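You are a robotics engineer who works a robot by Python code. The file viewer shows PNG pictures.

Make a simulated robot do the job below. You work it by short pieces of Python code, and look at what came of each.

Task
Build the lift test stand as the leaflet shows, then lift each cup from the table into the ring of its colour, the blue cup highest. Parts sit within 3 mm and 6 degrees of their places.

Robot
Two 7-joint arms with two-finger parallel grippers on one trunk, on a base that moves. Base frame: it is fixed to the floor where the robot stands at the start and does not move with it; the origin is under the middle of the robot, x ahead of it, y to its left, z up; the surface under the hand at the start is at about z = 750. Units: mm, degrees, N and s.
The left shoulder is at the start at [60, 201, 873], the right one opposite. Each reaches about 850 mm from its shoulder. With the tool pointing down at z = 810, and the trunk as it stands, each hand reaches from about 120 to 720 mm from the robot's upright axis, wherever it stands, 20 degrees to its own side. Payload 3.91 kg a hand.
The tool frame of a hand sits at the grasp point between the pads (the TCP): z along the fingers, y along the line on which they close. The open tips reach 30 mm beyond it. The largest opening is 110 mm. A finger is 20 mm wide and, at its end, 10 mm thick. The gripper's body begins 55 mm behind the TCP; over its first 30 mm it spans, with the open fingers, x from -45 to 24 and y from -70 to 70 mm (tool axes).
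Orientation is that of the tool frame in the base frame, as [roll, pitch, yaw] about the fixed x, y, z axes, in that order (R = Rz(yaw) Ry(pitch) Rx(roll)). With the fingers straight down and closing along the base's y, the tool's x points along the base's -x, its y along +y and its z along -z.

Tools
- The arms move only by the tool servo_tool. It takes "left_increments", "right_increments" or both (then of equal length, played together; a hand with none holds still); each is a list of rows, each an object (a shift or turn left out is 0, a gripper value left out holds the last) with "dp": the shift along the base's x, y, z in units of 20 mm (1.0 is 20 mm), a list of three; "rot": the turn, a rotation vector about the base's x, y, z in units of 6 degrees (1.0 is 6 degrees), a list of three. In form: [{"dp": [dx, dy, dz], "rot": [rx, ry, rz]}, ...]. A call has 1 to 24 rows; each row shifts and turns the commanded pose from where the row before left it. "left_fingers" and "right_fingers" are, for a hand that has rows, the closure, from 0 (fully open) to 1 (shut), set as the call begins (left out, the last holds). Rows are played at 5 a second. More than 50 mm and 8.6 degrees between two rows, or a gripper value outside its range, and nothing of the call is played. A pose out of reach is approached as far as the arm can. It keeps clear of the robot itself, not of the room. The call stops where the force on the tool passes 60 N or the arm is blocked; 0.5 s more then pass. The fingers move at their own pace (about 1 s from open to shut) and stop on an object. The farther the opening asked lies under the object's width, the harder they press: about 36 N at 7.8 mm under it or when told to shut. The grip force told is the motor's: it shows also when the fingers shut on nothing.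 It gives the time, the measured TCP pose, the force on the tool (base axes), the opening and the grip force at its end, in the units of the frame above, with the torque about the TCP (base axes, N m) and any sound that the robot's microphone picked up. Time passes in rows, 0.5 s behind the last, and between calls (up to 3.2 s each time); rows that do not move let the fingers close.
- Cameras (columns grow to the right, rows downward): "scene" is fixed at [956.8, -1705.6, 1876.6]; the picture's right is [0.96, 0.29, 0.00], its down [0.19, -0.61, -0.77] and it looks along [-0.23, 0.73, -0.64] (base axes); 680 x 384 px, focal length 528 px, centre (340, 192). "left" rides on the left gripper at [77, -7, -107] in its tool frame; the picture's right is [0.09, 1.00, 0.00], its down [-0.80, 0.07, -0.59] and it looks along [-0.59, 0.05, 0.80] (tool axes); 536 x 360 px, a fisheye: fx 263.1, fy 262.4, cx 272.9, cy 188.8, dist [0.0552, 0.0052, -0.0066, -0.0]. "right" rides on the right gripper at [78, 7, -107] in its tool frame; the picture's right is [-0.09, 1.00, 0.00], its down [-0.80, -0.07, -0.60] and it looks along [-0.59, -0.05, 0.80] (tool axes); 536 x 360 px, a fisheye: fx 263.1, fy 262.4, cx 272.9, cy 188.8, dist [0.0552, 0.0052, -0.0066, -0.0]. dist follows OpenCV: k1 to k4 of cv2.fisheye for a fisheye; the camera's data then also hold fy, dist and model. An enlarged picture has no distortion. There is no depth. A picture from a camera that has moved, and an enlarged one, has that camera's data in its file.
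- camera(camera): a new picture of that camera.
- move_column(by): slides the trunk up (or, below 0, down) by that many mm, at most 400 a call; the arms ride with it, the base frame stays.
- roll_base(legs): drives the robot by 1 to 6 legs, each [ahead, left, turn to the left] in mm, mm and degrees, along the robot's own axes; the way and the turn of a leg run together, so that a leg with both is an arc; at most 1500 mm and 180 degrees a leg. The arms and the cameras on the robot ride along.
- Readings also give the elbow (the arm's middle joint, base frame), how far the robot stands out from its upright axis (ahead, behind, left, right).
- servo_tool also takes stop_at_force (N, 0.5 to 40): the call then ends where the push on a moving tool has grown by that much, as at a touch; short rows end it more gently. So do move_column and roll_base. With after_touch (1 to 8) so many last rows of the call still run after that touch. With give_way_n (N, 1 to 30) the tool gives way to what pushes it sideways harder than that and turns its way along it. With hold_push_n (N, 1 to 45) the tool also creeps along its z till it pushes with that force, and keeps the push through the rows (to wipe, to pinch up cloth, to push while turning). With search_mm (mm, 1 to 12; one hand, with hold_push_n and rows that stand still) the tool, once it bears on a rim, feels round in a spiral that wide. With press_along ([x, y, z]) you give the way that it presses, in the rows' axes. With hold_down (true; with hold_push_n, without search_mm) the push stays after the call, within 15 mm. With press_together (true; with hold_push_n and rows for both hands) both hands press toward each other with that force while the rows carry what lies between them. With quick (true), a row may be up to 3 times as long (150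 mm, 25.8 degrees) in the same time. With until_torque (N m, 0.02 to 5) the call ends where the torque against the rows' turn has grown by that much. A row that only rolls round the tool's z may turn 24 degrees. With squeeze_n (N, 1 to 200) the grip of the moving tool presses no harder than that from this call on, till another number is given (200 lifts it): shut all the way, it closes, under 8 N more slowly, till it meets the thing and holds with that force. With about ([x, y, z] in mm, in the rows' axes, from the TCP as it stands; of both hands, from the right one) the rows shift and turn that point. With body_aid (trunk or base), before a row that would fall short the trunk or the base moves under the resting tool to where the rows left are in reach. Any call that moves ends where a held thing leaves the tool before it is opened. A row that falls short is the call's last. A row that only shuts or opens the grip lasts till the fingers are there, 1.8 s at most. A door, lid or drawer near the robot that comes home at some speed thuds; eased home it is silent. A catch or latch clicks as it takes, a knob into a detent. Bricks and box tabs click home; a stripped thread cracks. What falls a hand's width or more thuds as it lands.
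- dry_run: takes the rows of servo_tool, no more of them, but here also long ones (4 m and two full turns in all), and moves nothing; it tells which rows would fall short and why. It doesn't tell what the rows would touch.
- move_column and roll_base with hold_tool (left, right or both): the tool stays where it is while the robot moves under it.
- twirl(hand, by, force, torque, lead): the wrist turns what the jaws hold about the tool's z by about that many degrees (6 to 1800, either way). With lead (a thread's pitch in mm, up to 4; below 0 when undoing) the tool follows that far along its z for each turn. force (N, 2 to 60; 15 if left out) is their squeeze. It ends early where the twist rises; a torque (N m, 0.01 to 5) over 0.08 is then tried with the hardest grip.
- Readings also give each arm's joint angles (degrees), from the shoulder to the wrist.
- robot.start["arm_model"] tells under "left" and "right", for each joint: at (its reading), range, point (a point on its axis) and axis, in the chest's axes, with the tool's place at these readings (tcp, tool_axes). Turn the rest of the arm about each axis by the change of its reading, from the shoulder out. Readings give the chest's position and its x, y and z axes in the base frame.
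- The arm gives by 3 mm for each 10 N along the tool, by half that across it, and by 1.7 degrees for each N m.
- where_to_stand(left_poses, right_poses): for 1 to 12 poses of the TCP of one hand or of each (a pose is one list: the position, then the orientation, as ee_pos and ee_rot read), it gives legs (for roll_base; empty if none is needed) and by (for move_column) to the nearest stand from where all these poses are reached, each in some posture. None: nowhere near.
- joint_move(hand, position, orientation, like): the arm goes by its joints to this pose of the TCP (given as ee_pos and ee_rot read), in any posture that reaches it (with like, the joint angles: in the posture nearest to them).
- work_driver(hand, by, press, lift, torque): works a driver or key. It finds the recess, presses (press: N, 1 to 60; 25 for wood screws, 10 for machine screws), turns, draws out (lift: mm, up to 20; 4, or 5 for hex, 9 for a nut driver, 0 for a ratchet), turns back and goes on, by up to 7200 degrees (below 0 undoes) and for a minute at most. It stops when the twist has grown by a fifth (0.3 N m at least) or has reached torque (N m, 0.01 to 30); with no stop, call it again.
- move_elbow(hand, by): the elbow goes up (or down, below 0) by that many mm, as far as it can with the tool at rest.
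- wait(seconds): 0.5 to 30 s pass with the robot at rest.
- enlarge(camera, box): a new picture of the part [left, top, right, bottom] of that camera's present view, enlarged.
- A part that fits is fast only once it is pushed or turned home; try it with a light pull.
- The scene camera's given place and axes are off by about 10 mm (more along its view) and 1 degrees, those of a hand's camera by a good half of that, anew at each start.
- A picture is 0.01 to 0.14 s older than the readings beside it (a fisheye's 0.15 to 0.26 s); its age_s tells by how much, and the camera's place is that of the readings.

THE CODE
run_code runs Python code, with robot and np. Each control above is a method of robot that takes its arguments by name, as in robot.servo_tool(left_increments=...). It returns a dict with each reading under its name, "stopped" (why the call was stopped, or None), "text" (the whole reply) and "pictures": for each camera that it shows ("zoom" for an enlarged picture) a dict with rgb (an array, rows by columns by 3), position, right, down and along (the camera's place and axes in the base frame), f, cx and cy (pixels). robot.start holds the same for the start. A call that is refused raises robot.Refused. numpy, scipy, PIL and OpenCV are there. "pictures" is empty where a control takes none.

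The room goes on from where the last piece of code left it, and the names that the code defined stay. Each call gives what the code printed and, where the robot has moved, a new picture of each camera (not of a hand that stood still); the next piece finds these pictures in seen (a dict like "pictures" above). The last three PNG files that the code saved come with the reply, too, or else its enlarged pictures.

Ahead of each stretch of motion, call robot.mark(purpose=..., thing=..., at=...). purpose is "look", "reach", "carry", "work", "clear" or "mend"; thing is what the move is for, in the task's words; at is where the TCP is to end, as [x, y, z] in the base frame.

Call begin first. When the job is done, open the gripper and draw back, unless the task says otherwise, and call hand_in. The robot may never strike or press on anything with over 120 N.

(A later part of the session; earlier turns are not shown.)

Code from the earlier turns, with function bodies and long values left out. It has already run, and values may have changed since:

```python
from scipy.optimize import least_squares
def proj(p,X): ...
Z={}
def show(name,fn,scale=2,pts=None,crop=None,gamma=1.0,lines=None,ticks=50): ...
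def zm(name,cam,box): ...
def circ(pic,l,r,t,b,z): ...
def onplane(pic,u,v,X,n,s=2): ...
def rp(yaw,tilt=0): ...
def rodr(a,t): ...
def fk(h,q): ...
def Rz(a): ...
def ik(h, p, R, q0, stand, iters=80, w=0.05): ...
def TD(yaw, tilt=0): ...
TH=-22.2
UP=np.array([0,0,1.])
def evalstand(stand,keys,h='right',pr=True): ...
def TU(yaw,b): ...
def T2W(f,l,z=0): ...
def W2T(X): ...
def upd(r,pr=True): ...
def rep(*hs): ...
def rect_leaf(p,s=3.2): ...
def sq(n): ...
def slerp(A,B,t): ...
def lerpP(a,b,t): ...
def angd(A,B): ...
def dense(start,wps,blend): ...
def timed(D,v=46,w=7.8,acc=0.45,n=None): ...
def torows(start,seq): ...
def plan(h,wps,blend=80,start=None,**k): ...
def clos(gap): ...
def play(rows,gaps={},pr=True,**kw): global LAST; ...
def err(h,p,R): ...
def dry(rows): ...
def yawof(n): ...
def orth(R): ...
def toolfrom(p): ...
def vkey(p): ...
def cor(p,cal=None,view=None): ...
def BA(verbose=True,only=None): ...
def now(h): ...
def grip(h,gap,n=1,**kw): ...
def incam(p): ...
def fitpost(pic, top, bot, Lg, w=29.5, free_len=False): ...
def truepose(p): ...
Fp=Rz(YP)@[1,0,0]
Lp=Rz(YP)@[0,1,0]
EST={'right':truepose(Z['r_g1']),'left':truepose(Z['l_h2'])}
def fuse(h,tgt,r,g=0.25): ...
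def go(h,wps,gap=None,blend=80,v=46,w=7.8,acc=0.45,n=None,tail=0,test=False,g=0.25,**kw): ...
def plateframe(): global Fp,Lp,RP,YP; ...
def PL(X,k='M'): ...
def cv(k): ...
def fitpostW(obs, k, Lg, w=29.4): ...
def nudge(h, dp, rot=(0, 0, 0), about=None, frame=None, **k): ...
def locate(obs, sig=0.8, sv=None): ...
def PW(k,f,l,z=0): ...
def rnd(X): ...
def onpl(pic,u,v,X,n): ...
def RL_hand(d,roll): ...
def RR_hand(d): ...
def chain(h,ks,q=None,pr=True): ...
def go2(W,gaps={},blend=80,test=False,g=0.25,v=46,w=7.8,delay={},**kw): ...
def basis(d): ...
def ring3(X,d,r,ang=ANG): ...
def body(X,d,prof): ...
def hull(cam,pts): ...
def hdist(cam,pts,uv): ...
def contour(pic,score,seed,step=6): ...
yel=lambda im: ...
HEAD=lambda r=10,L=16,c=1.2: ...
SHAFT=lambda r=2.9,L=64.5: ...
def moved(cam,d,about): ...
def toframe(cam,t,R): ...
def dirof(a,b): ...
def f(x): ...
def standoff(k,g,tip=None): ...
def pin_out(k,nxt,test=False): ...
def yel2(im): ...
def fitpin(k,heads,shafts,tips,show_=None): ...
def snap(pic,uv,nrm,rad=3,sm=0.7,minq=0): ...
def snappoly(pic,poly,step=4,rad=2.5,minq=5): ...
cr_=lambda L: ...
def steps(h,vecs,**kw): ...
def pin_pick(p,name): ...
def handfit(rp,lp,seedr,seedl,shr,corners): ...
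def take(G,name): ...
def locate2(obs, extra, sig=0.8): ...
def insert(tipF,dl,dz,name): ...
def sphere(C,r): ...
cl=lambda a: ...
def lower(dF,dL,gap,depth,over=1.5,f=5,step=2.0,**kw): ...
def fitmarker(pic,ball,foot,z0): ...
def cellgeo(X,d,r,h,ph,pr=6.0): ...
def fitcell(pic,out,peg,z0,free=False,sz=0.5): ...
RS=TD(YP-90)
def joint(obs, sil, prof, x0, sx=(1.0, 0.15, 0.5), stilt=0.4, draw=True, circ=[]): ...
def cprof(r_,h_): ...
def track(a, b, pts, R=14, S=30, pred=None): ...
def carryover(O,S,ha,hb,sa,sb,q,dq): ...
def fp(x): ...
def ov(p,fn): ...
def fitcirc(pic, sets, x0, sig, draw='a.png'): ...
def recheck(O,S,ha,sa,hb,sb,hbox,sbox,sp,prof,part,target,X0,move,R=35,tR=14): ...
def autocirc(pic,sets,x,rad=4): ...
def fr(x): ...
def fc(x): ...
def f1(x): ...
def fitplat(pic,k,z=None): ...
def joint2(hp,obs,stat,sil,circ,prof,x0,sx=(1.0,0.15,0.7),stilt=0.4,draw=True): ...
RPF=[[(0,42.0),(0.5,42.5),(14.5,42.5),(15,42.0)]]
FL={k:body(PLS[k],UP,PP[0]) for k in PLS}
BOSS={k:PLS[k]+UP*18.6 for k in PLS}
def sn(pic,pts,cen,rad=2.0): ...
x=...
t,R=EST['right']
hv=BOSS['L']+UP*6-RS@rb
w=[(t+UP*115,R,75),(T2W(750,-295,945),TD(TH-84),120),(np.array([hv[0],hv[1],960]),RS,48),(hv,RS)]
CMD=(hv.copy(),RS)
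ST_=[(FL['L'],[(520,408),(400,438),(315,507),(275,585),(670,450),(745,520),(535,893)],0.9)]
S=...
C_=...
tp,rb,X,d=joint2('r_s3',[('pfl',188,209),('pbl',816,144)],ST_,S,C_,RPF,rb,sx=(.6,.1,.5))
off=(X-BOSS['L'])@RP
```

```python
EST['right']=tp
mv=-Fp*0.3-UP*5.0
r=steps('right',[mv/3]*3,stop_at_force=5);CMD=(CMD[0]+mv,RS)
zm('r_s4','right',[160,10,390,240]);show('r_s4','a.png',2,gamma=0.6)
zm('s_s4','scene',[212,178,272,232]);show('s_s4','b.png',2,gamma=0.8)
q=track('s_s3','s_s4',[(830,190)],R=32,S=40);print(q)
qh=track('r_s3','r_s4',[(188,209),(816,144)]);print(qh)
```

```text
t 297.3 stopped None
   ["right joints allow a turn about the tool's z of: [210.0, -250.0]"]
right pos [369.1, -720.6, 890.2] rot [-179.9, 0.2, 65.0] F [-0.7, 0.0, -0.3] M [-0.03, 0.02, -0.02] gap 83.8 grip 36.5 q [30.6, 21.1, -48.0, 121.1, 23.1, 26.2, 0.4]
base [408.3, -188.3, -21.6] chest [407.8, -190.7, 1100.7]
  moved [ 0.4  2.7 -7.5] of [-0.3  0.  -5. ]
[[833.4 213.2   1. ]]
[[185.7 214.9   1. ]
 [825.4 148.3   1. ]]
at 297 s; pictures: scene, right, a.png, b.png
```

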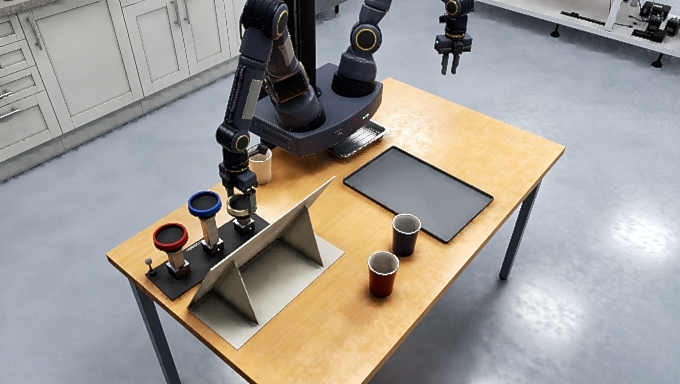

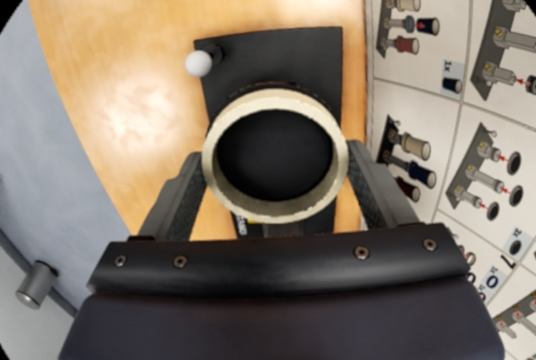

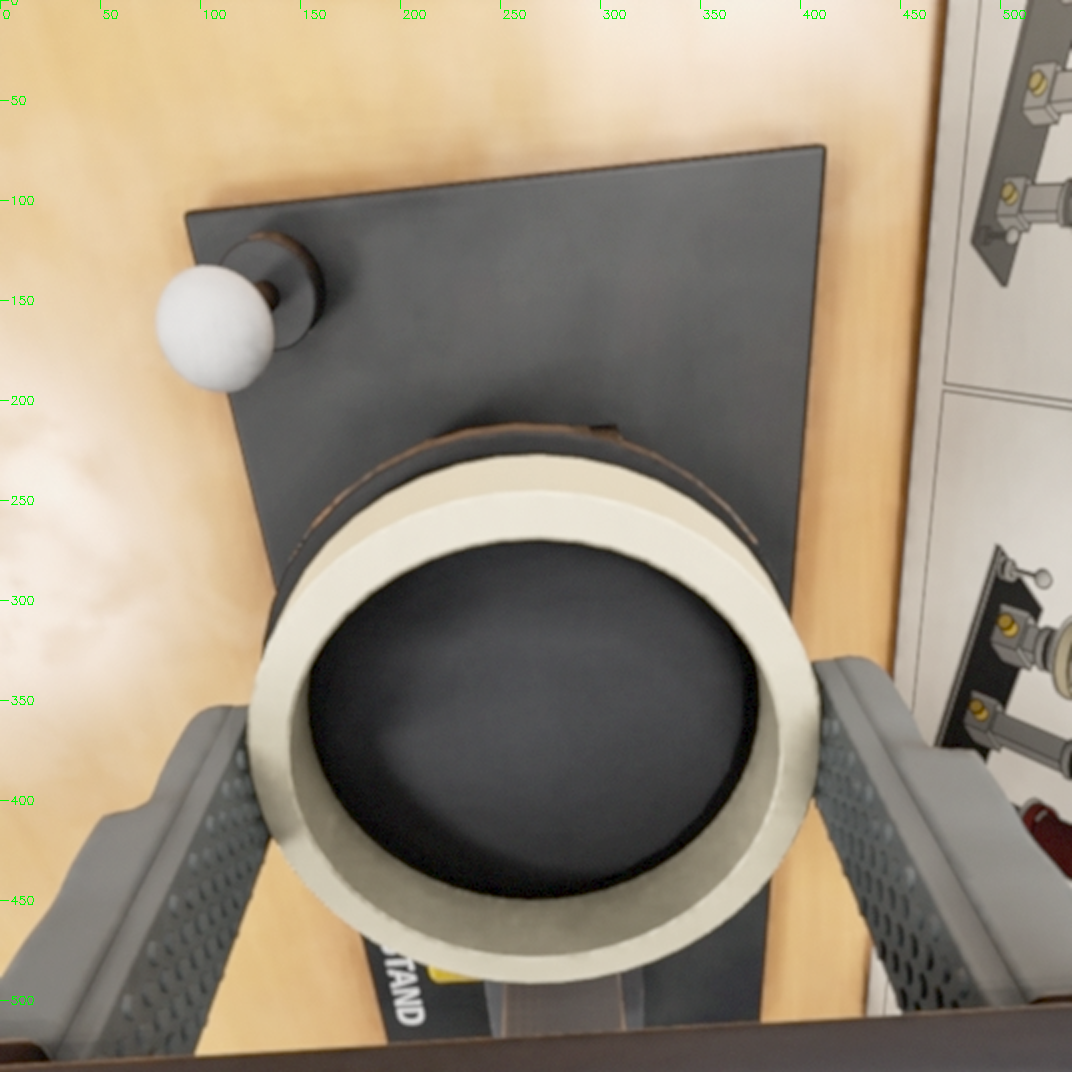

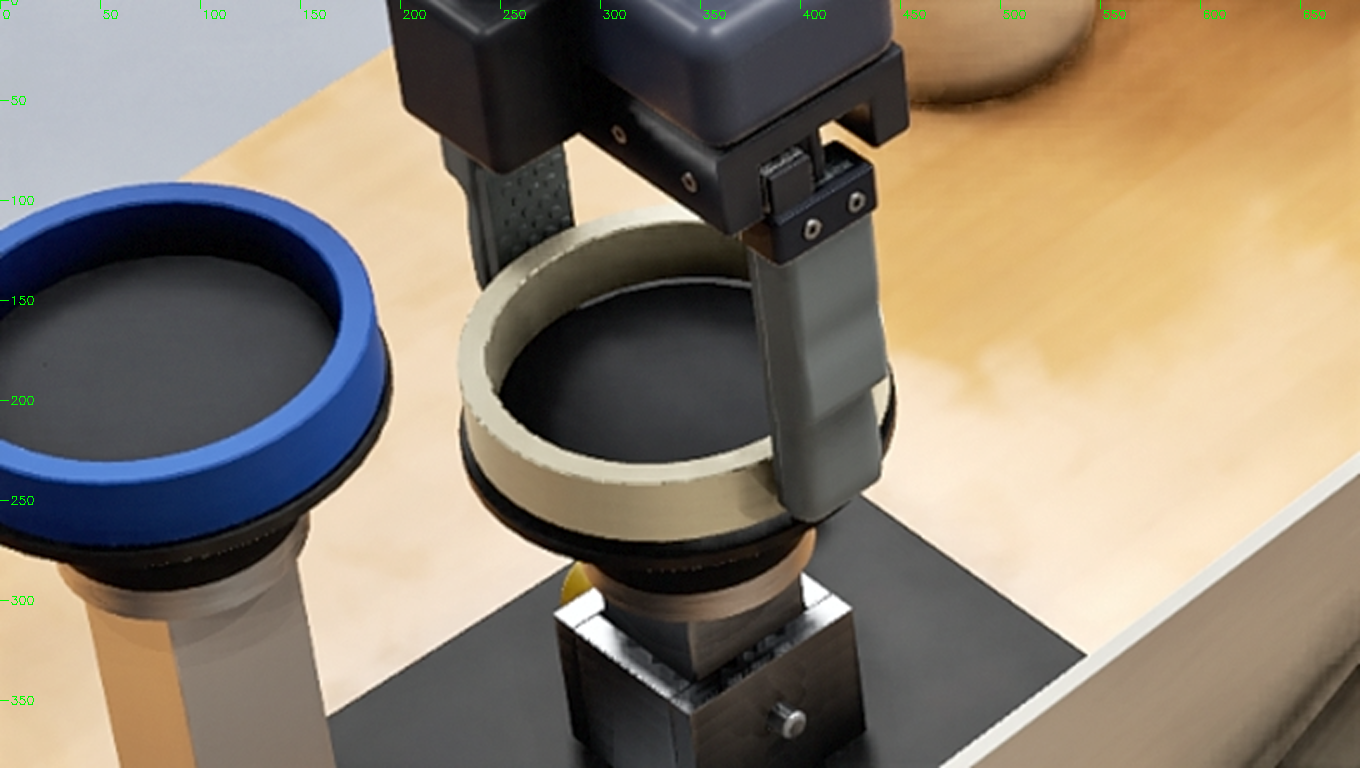

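```python
dq=q[0,:2]-(830,190)
ST_=[(FL['L'],[(525,421),(400,453),(315,520),(277,592),(670,459),(750,530)],0.9)]
S=[('r_s4',0,S[0][2]),('s_s4',0,np.array(S[1][2])+dq)]
C_=[('r_s4',15,36.4,C_[0][3]),('r_s4',0,36.4,C_[1][3]),('s_s4',15,36.4,np.array(C_[2][3])+dq)]
tp,rb,X,d=joint2('r_s4',[('pfl',*qh[0,:2]),('pbl',*qh[1,:2])],ST_,S,C_,RPF,rb,sx=(.2,.1,.2),draw=False);off=(X-BOSS['L'])@RP;print(off.round(2),np.degrees(d@RP).round(2))
EST['right']=tp
if np.hypot(*off[:2])<1.0:
    n=int(np.ceil((off[2]+3.2+1.8)/1.6))
    r=steps('right',[-UP*(off[2]+3.2+1.8)/n]*n,stop_at_force=5)
    zm('r_s5','right',[160,10,390,240]);show('r_s5','a.png',2,gamma=0.6)
    zm('s_s5','scene',[212,178,272,232]);show('s_s5','b.png',2,gamma=0.6)
    print(track('s_s4','s_s5',[(833,213)],R=32,S=40))
```

```text
view [-0.49, -1.98, 1.94, 0.51, -0.0, 0.05] in tool [0.25, 0.15, 33.14, -0.05, -0.12] 
res [-1.0, -0.9, -0.1, -1.6, 2.4, 1.4, 1.1, -1.2, 1.7, 0.6, -0.6, 2.2, -0.2, -1.7, -0.4, 1.0, 0.5, 2.2, -1.0, 1.2, 2.1, -1.1, 2.2, -0.8, 0.1, -3.7, 0.2, -1.3, -1.2, -1.8, -1.1, -0.9, -0.6, -2.5, 2.4, 4.2, -0.0, 0.4, -0.1, 0.7, 0.3, -0.1, -0.4]
[ 0.9 -0.5  1.3] [ 0.1 -0.6 57.3]
at 297 s; pictures: none, as the robot has not moved
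```

```python
r=steps('right',[-Fp*0.4+Lp*0.1-UP*0.8]+[-UP*1.4]*4,stop_at_force=5)
zm('r_s5','right',[160,10,390,240]);show('r_s5','a.png',2,gamma=0.6)
zm('s_s5','scene',[212,178,272,232]);show('s_s5','b.png',2,gamma=0.6)
q=track('s_s4','s_s5',[(833,213)],R=32,S=40);qh2=track('r_s4','r_s5',qh[:,:2]);print(q,qh2)
```

```text
t 298.9 stopped stopped in row 5 (right hand): the force on the tool changed by as much as was asked; the commanded pose now lies on the row's line, as far along as the tool got
   ["right joints allow a turn about the tool's z of: [210.0, -250.0]", "stopped in row 5 (right hand): the force on the tool changed by as much as was asked; the commanded pose now lies on the row's line, as far along as the tool got"]
right pos [366.1, -721.2, 887.3] rot [-179.9, 0.2, 65.0] F [0.5, 0.0, -0.8] M [-0.01, -0.02, 0.0] gap 83.8 grip 35.6 q [32.0, 21.6, -46.9, 121.0, 24.0, 25.8, -0.7]
base [408.3, -188.3, -21.6] chest [407.8, -190.7, 1100.7]
  moved [-1.6  0.6 -3.9] of [-0.4  0.1 -6.4]
[[827.2 224.9   1. ]] [[186.7 216.3   1. ]
 [837.1 149.4   1. ]]
at 299 s; pictures: scene, right, a.png, b.png
```

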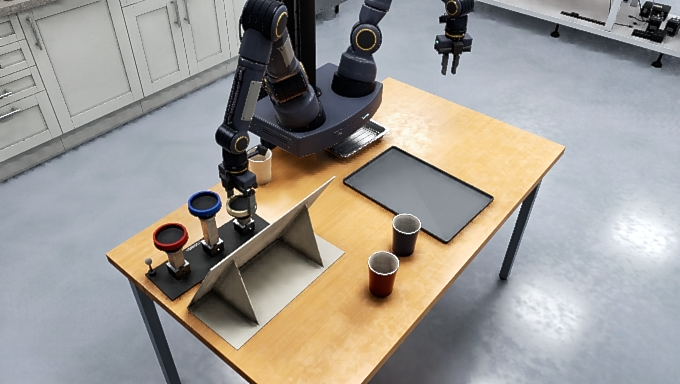

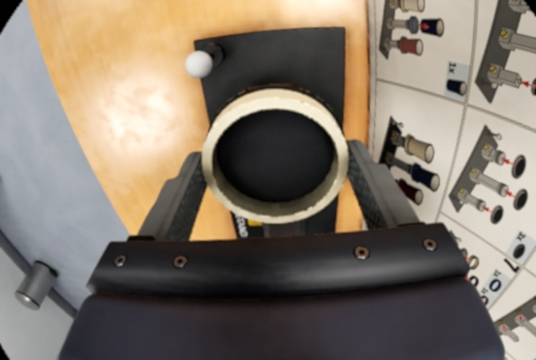

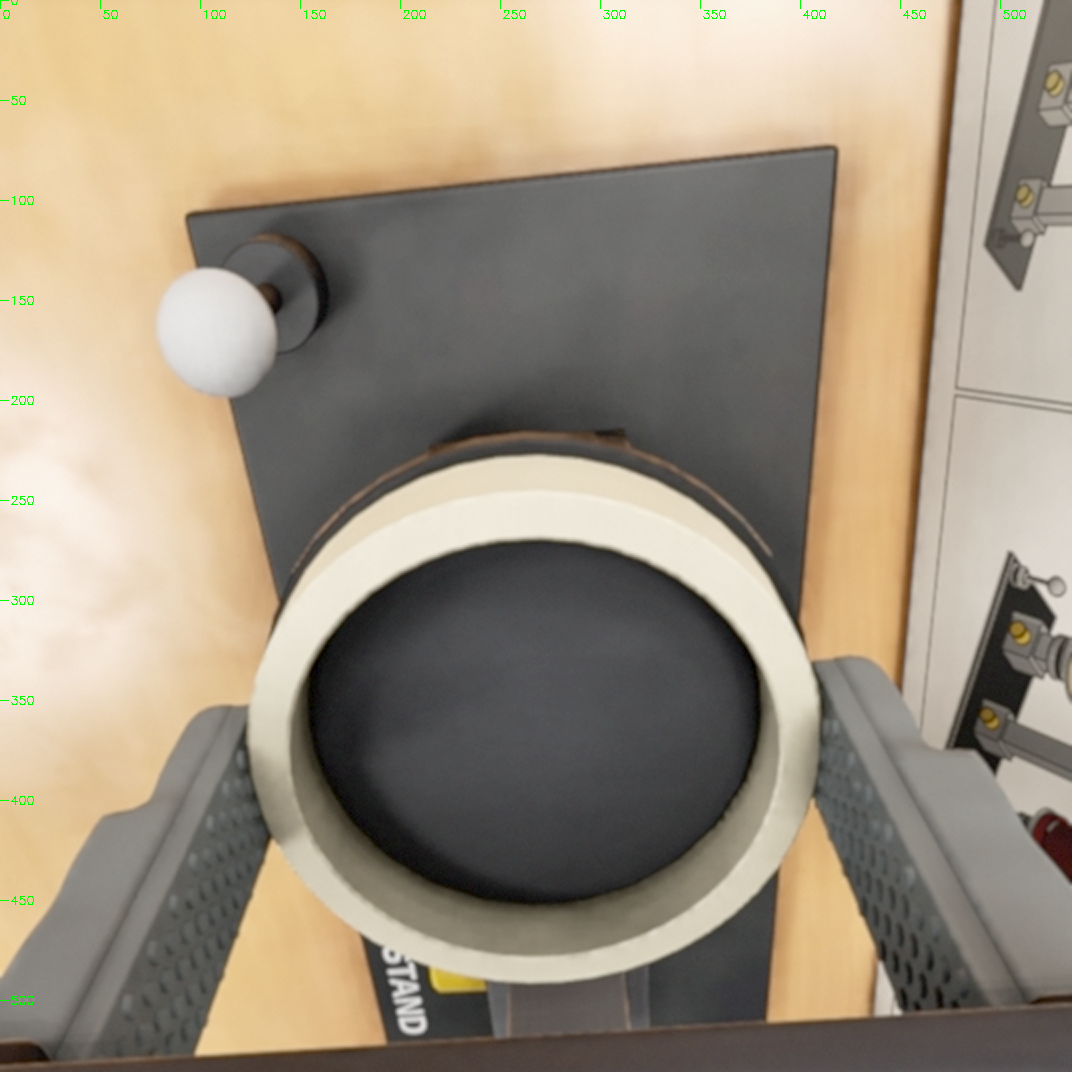

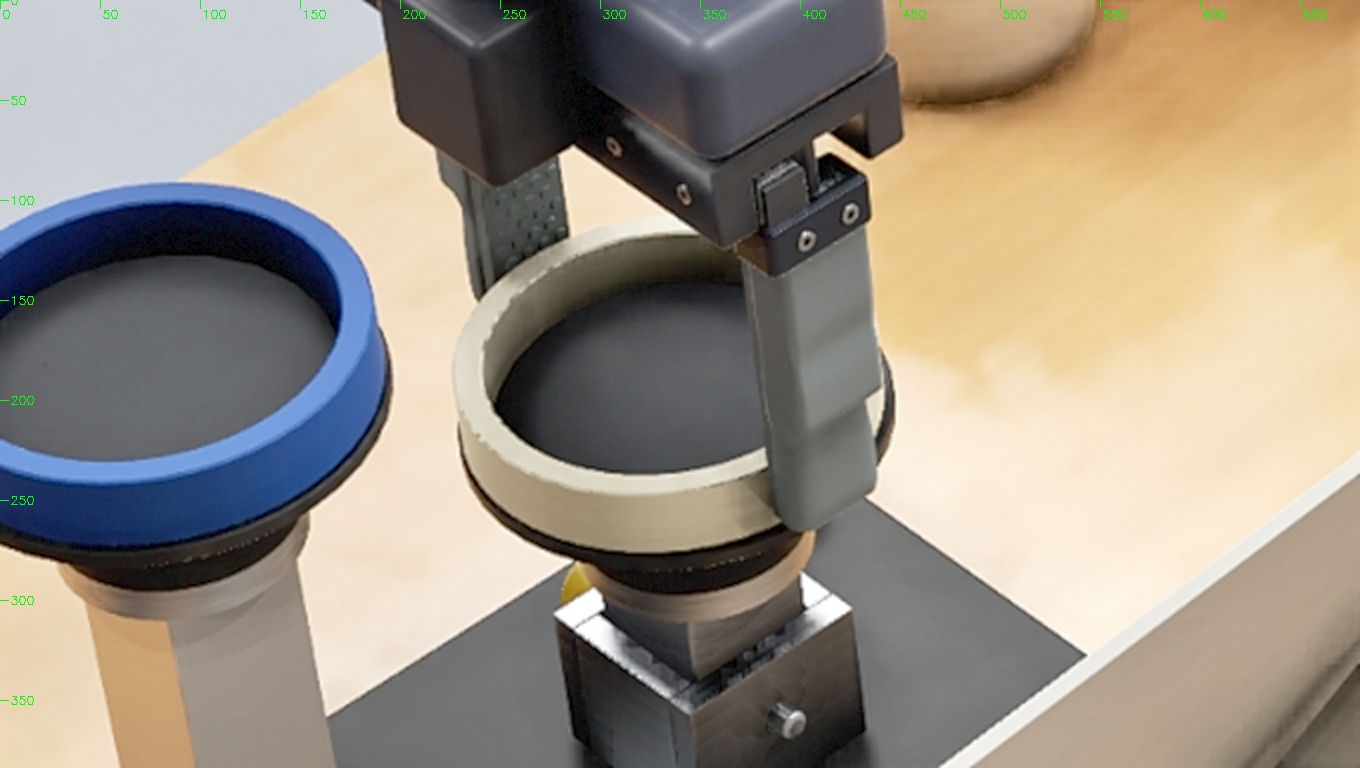

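```python
dq=q[0,:2]-(833,213)
ST_=[(FL['L'],[(530,429),(400,462),(315,533),(670,464),(760,540)],0.9)]
S=[('r_s5',0,S[0][2]),('s_s5',0,np.array(S[1][2])+dq)]
C_=[('r_s5',15,36.4,C_[0][3]),('s_s5',15,36.4,np.array(C_[2][3])+dq)]
tp,rb,X,d=joint2('r_s5',[('pfl',*qh2[0,:2]),('pbl',*qh2[1,:2])],ST_,S,C_,RPF,rb,sx=(.2,.1,.2),draw=False);off=(X-BOSS['L'])@RP;print(off.round(2),np.degrees(d@RP).round(2))
EST['right']=tp
zm('s_cups','scene',[355,208,435,302]);show('s_cups','a.png',2,gamma=0.6)
zm('s_cc','scene',[232,140,292,190]);show('s_cc','b.png',2,gamma=0.8)
show('l_t','c.png',2,gamma=0.8)
```

```text
view [-0.29, -2.59, 0.87, 0.74, 0.0, 0.06] in tool [0.03, 0.11, 33.17, -0.06, -0.12] 
res [-0.6, -0.9, -0.5, -1.3, 0.9, 1.2, 0.4, -0.9, -1.4, 0.5, 1.7, -0.1, -1.4, -0.8, 0.7, 1.4, 3.1, 0.9, 3.0, 1.9, -0.5, 0.7, -0.5, 1.3, -2.6, -0.3, -1.2, -0.9, 0.8, -1.2, -0.4, -3.2, 1.1, 6.2, 0.0, 0.5, -1.1, -0.3, 0.1, -0.2, -0.4]
[-0.3 -0.8 -2.5] [ 0.2 -0.7 57.3]
at 299 s; pictures: a.png, b.png, c.png
```

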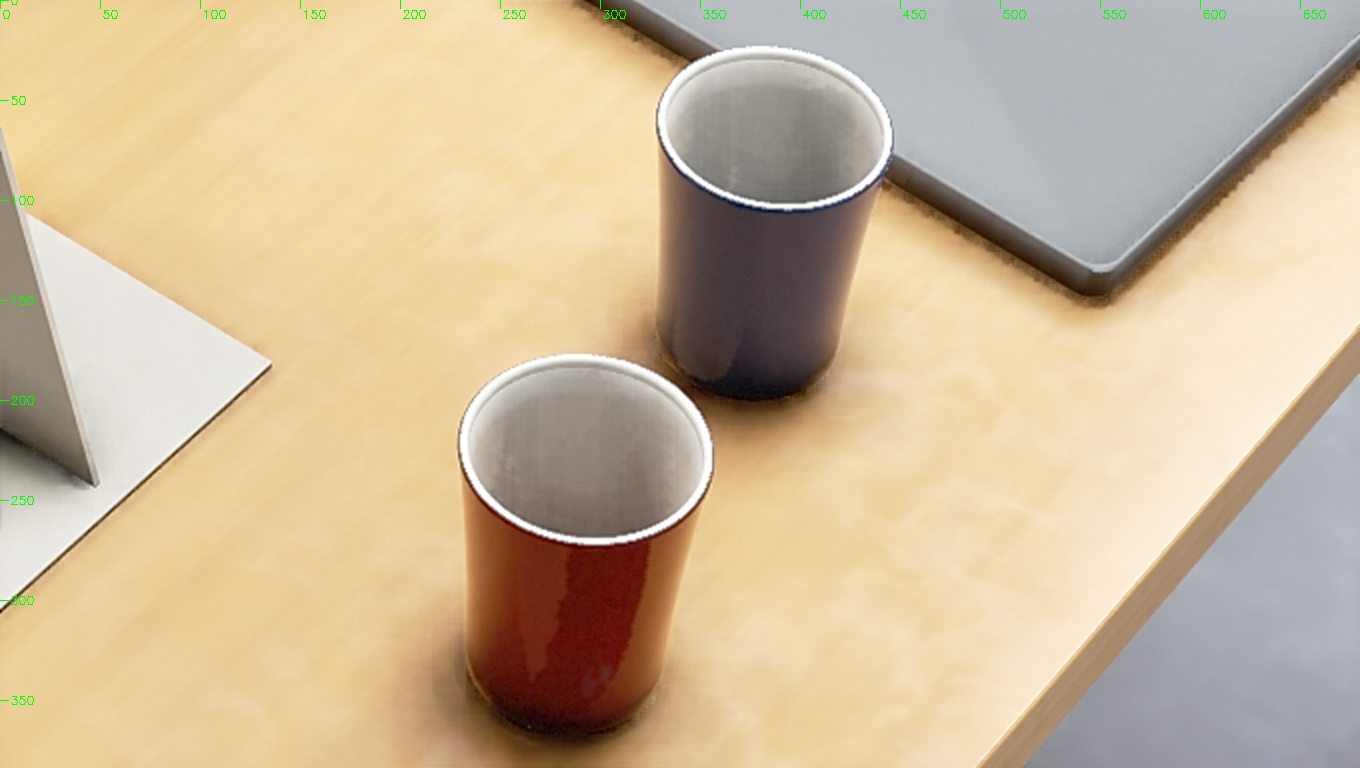

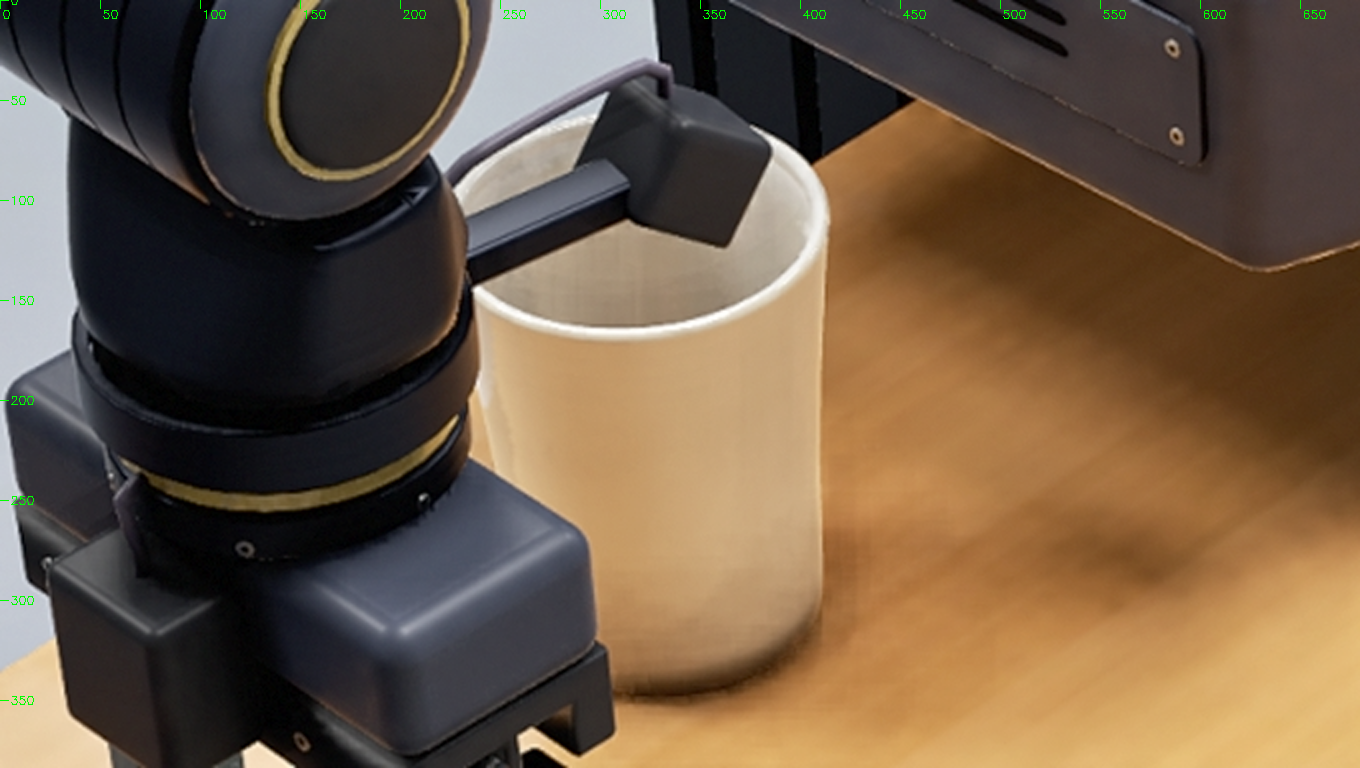

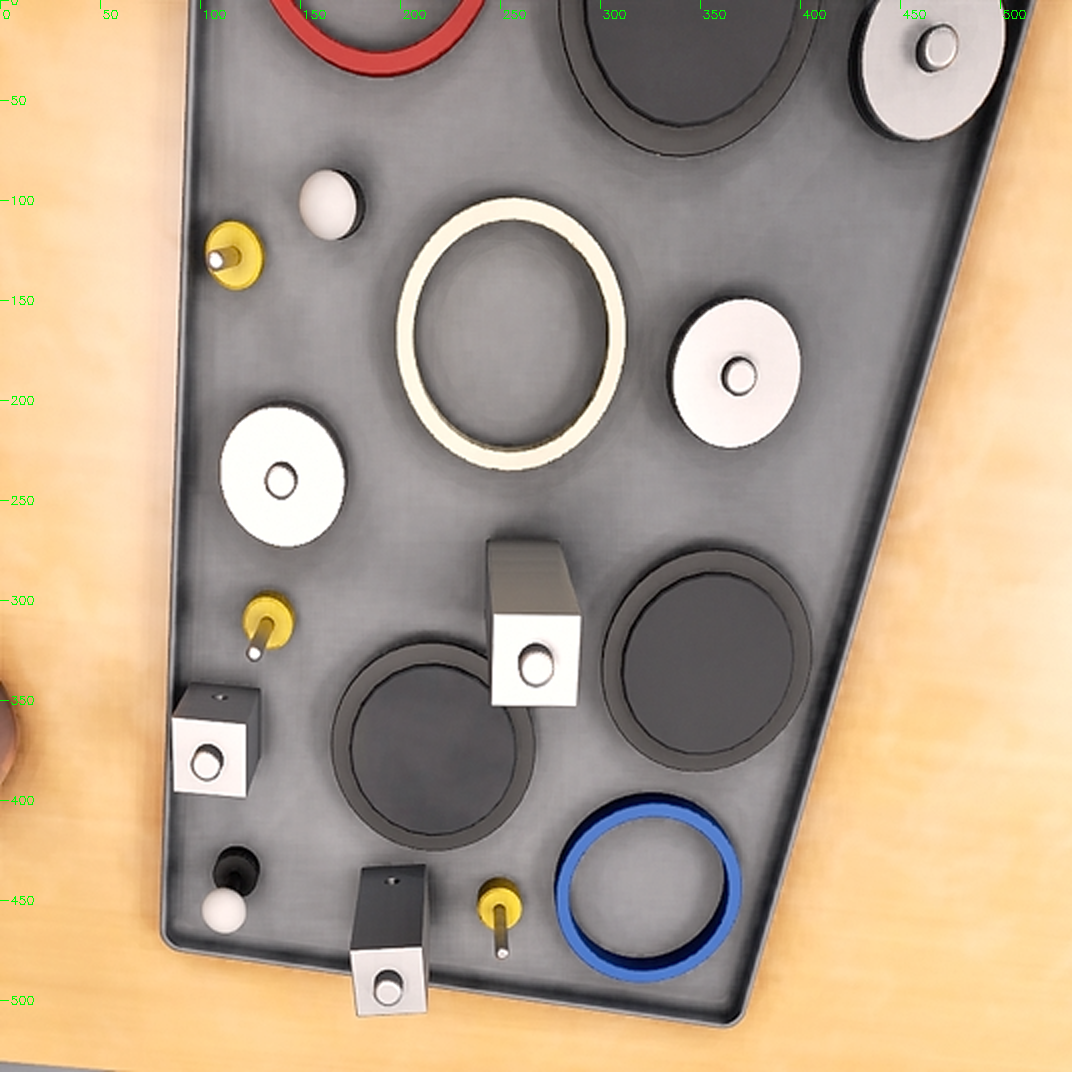

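```python
zm('s_cr','scene',[358,246,408,300]);zm('s_cb','scene',[382,208,430,260])
show('s_cr','a.png',2,gamma=0.55);show('s_cb','b.png',2,gamma=0.5)
cands=[k for k in Z if Z[k]['cam']!='scene']
for nm,P_ in (('red',T2W(1050,-438,800)),('blue',T2W(1012,-274,800)),('cream',T2W(465,-319,800))):
    out=[]
    for k in cands:
        c=cv(k);v=P_-np.array(c['position'])
        if v@c['along']>0:
            uv=proj(c,P_)[0];h,w_=Z[k]['rgb'].shape[:2]
            if 0<uv[0]<w_ and 0<uv[1]<h: out.append((k,uv.round().tolist(),int(np.linalg.norm(v))))
    print(nm,out)
```

```text
red [('left', [317.0, 221.0], 556)]
blue [('l_h2', [222.0, 503.0], 756), ('right', [379.0, 328.0], 266), ('r_g2', [15.0, 412.0], 349), ('left', [364.0, 248.0], 419), ('r_p2', [529.0, 344.0], 473), ('l_p3', [8.0, 521.0], 282), ('l_p4', [144.0, 449.0], 338)]
cream []
at 299 s; pictures: a.png, b.png
```

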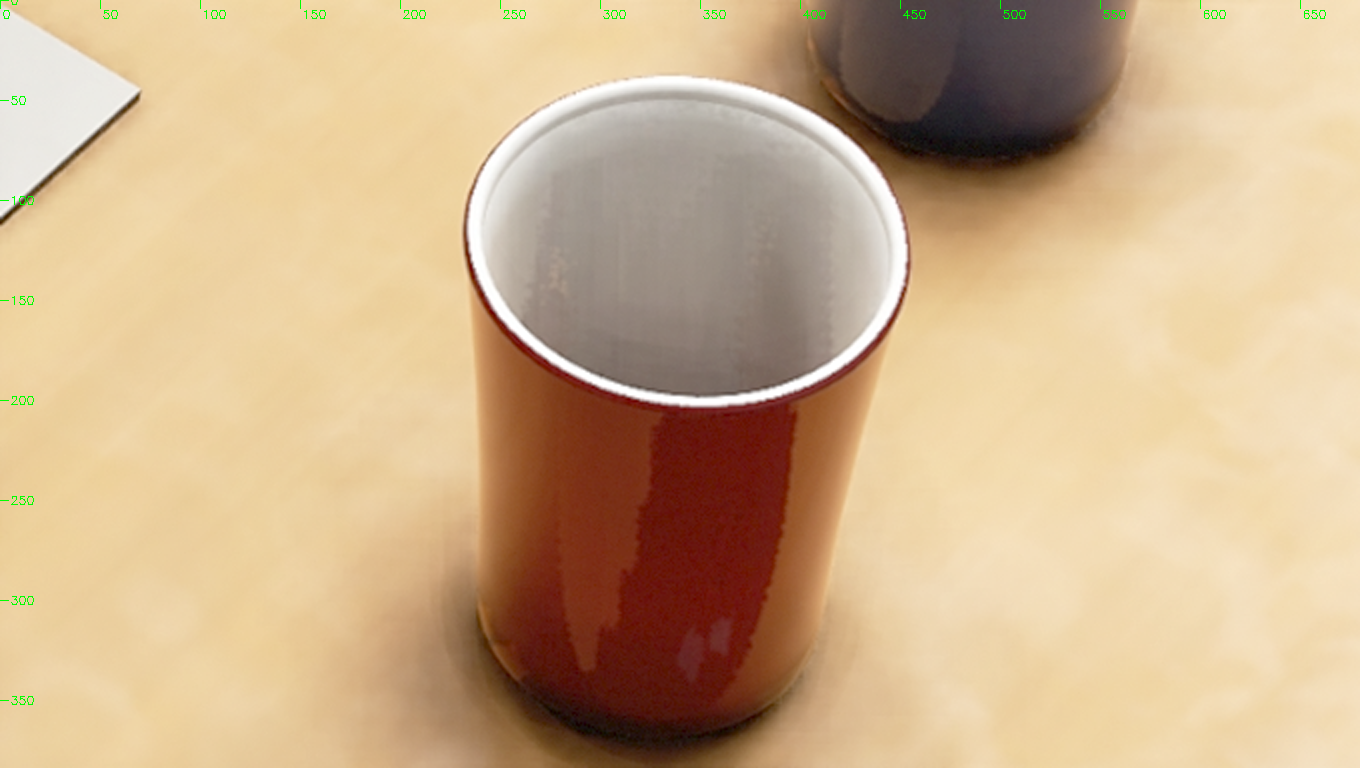

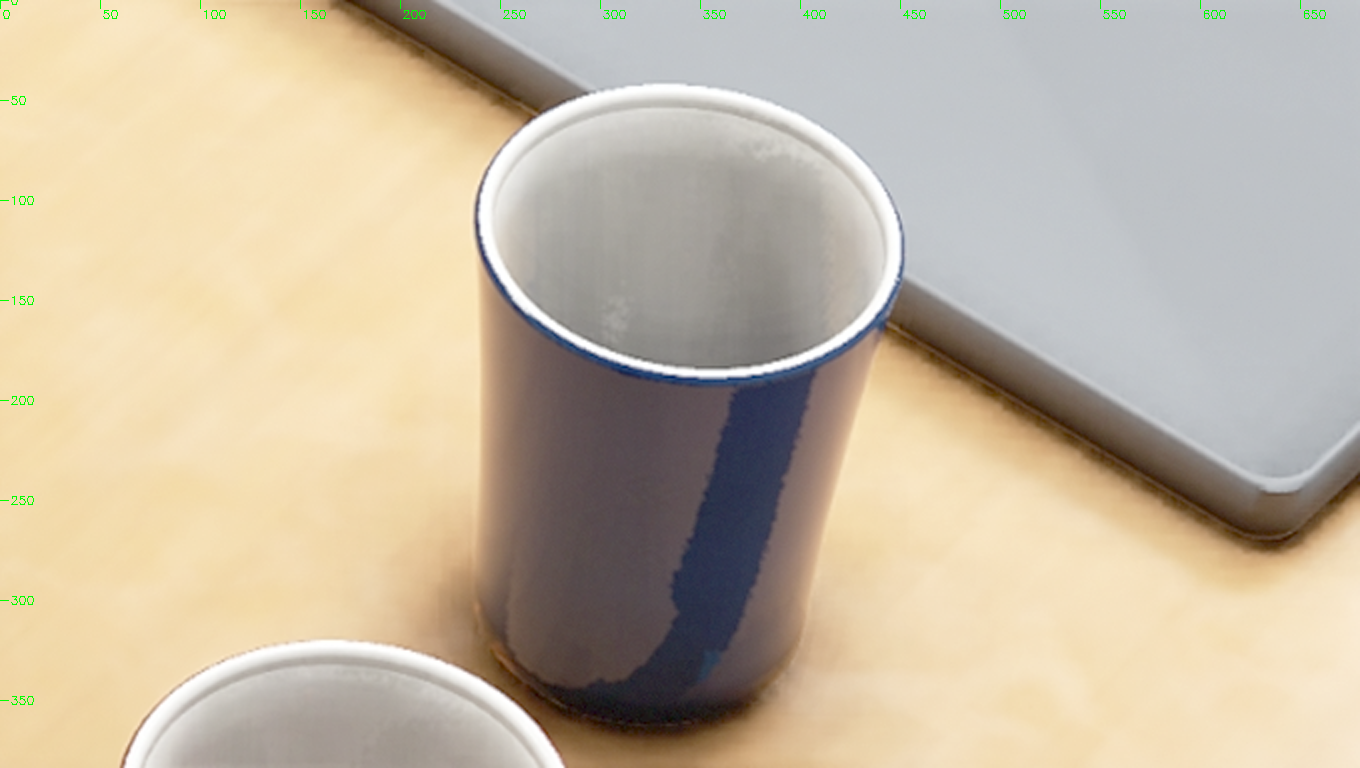

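```python
now('left');c=cv('left')
for nm,P_ in (('red',T2W(1050,-438,800)),('blue',T2W(1012,-274,800))): print(nm,proj(c,P_))
u,v=proj(c,T2W(1030,-350,805))[0]
zm('l_cups','left',[int(u-70),int(v-70),int(u+70),int(v+70)]);show('l_cups','a.png',2,gamma=0.7);show('left','b.png',2)
```

```text
red [[120.6 291.8]]
blue [[140.6 271.8]]
at 299 s; pictures: a.png, b.png
```

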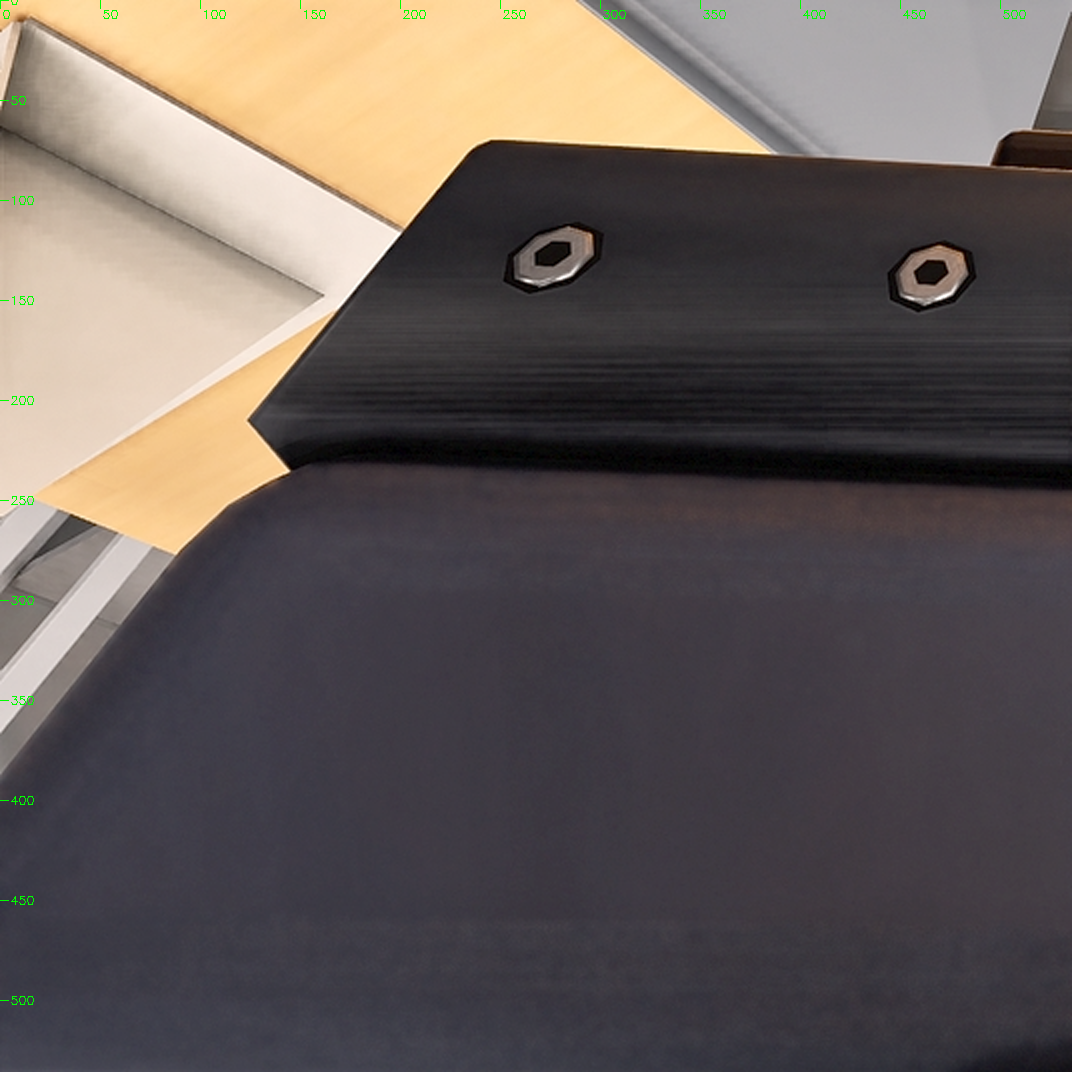

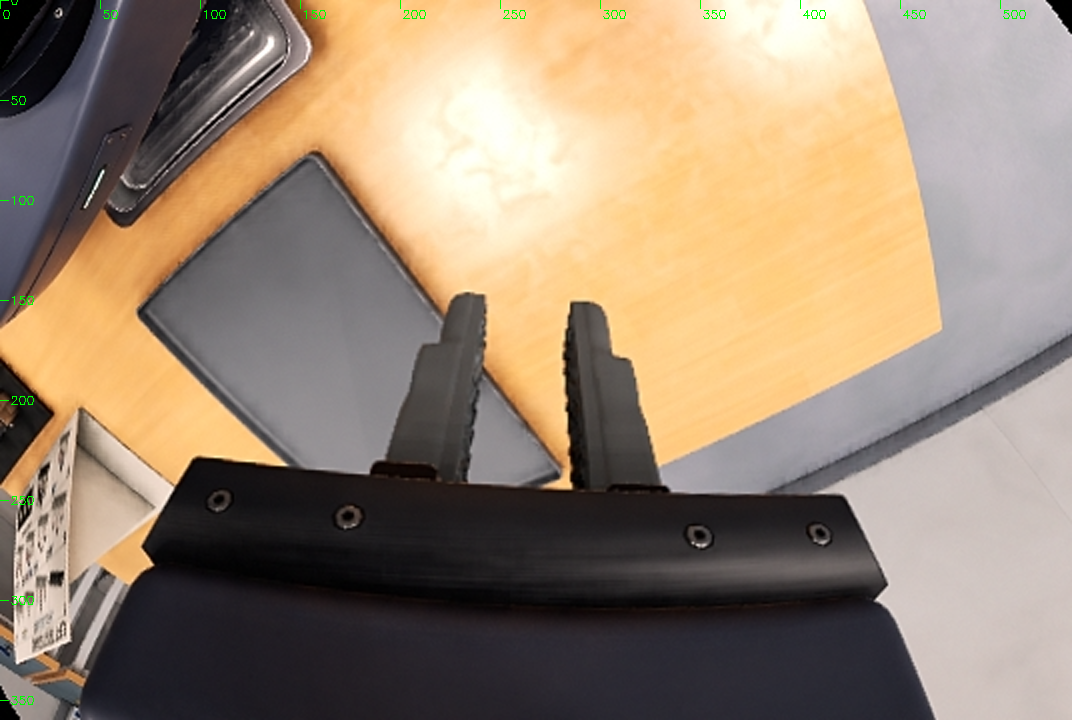

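```python
CU={'red':('s_cr',[(464,235),(911,260),(670,73),(705,414),(530,115),(850,143),(540,364),(860,352)],[(478,605),(824,620),(655,741),(530,698),(775,703)]),
    'blue':('s_cb',[(475,215),(905,245),(665,82),(715,386),(540,114),(850,148),(550,338),(860,342)],[(476,600),(803,630),(650,727),(525,686),(760,698)])}
def cupprof(Hc,Rt,Rb): return [[(Hc-3,Rt-0.6),(Hc-1.5,Rt),(Hc-0.4,Rt-0.5),(Hc,Rt-1.5)],[(0,Rb-4),(1.2,Rb-1.6),(4,Rb-0.3),(10,Rb)]]
def fcu(x):
    pr=cupprof(*x[4:7]);o=[]
    for i,(k,(p,a,b)) in enumerate(CU.items()):
        X0=np.r_[x[2*i:2*i+2],750.5];o+=[hdist(cv(p),body(X0,UP,pr[0]),np.array(a)/2),hdist(cv(p),body(X0,UP,pr[1]),np.array(b)/2)*0.6]
    return np.concatenate(o)
s=least_squares(fcu,[806,-802,833,-636,102,41,33]);print(s.x.round(2),s.fun.round(1))
CUP={k:np.r_[s.x[2*i:2*i+2],750.5] for i,k in enumerate(CU)};CH,CR,CB=s.x[4:7];print({k:W2T(v).round(1) for k,v in CUP.items()})
CPF=cupprof(CH,CR,CB)
c=cv('s_cr');show('s_cr','a.png',2,gamma=0.55,lines=[cl(hull(c,body(CUP['red'],UP,p))[1]) for p in CPF])
c=cv('s_cc')
s2=least_squares(lambda x:np.r_[hdist(c,body(np.r_[x,750.5],UP,CPF[0]),np.array([(829,220),(630,342),(500,308),(780,285),(560,120),(790,150)])/2),0.6*hdist(c,body(np.r_[x,750.5],UP,CPF[1]),np.array([(822,600),(670,695),(770,665)])/2)],[310,-471]);print(s2.x,s2.fun.round(1))
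CUP['cream']=np.r_[s2.x,750.5];print(W2T(CUP['cream']))
show('s_cc','b.png',2,gamma=0.8,lines=[cl(hull(c,body(CUP['cream'],UP,p))[1]) for p in CPF])
```

```text
[ 807.5 -806.   835.1 -643.3  107.4   40.5   33.2] [-0.4  1.3  0.5  0.  -0.4 -1.6  0.1 -2.3 -0.5  1.   0.   0.5  0.7  0.7  0.3  0.5 -0.   0.7 -0.7  0.2  1.2 -0.8 -0.4 -0.8 -0.1  0.3]
{'red': array([1052.1, -441.1,  750.5]), 'blue': array([1016.2, -280.1,  750.5])}
[ 312. -475.] [ 1.3  1.4 -2.5 -2.5 -1.2 -2.1  0.2 -0.1 -0.3]
[ 468.4 -321.9  750.5]
at 299 s; pictures: a.png, b.png
```

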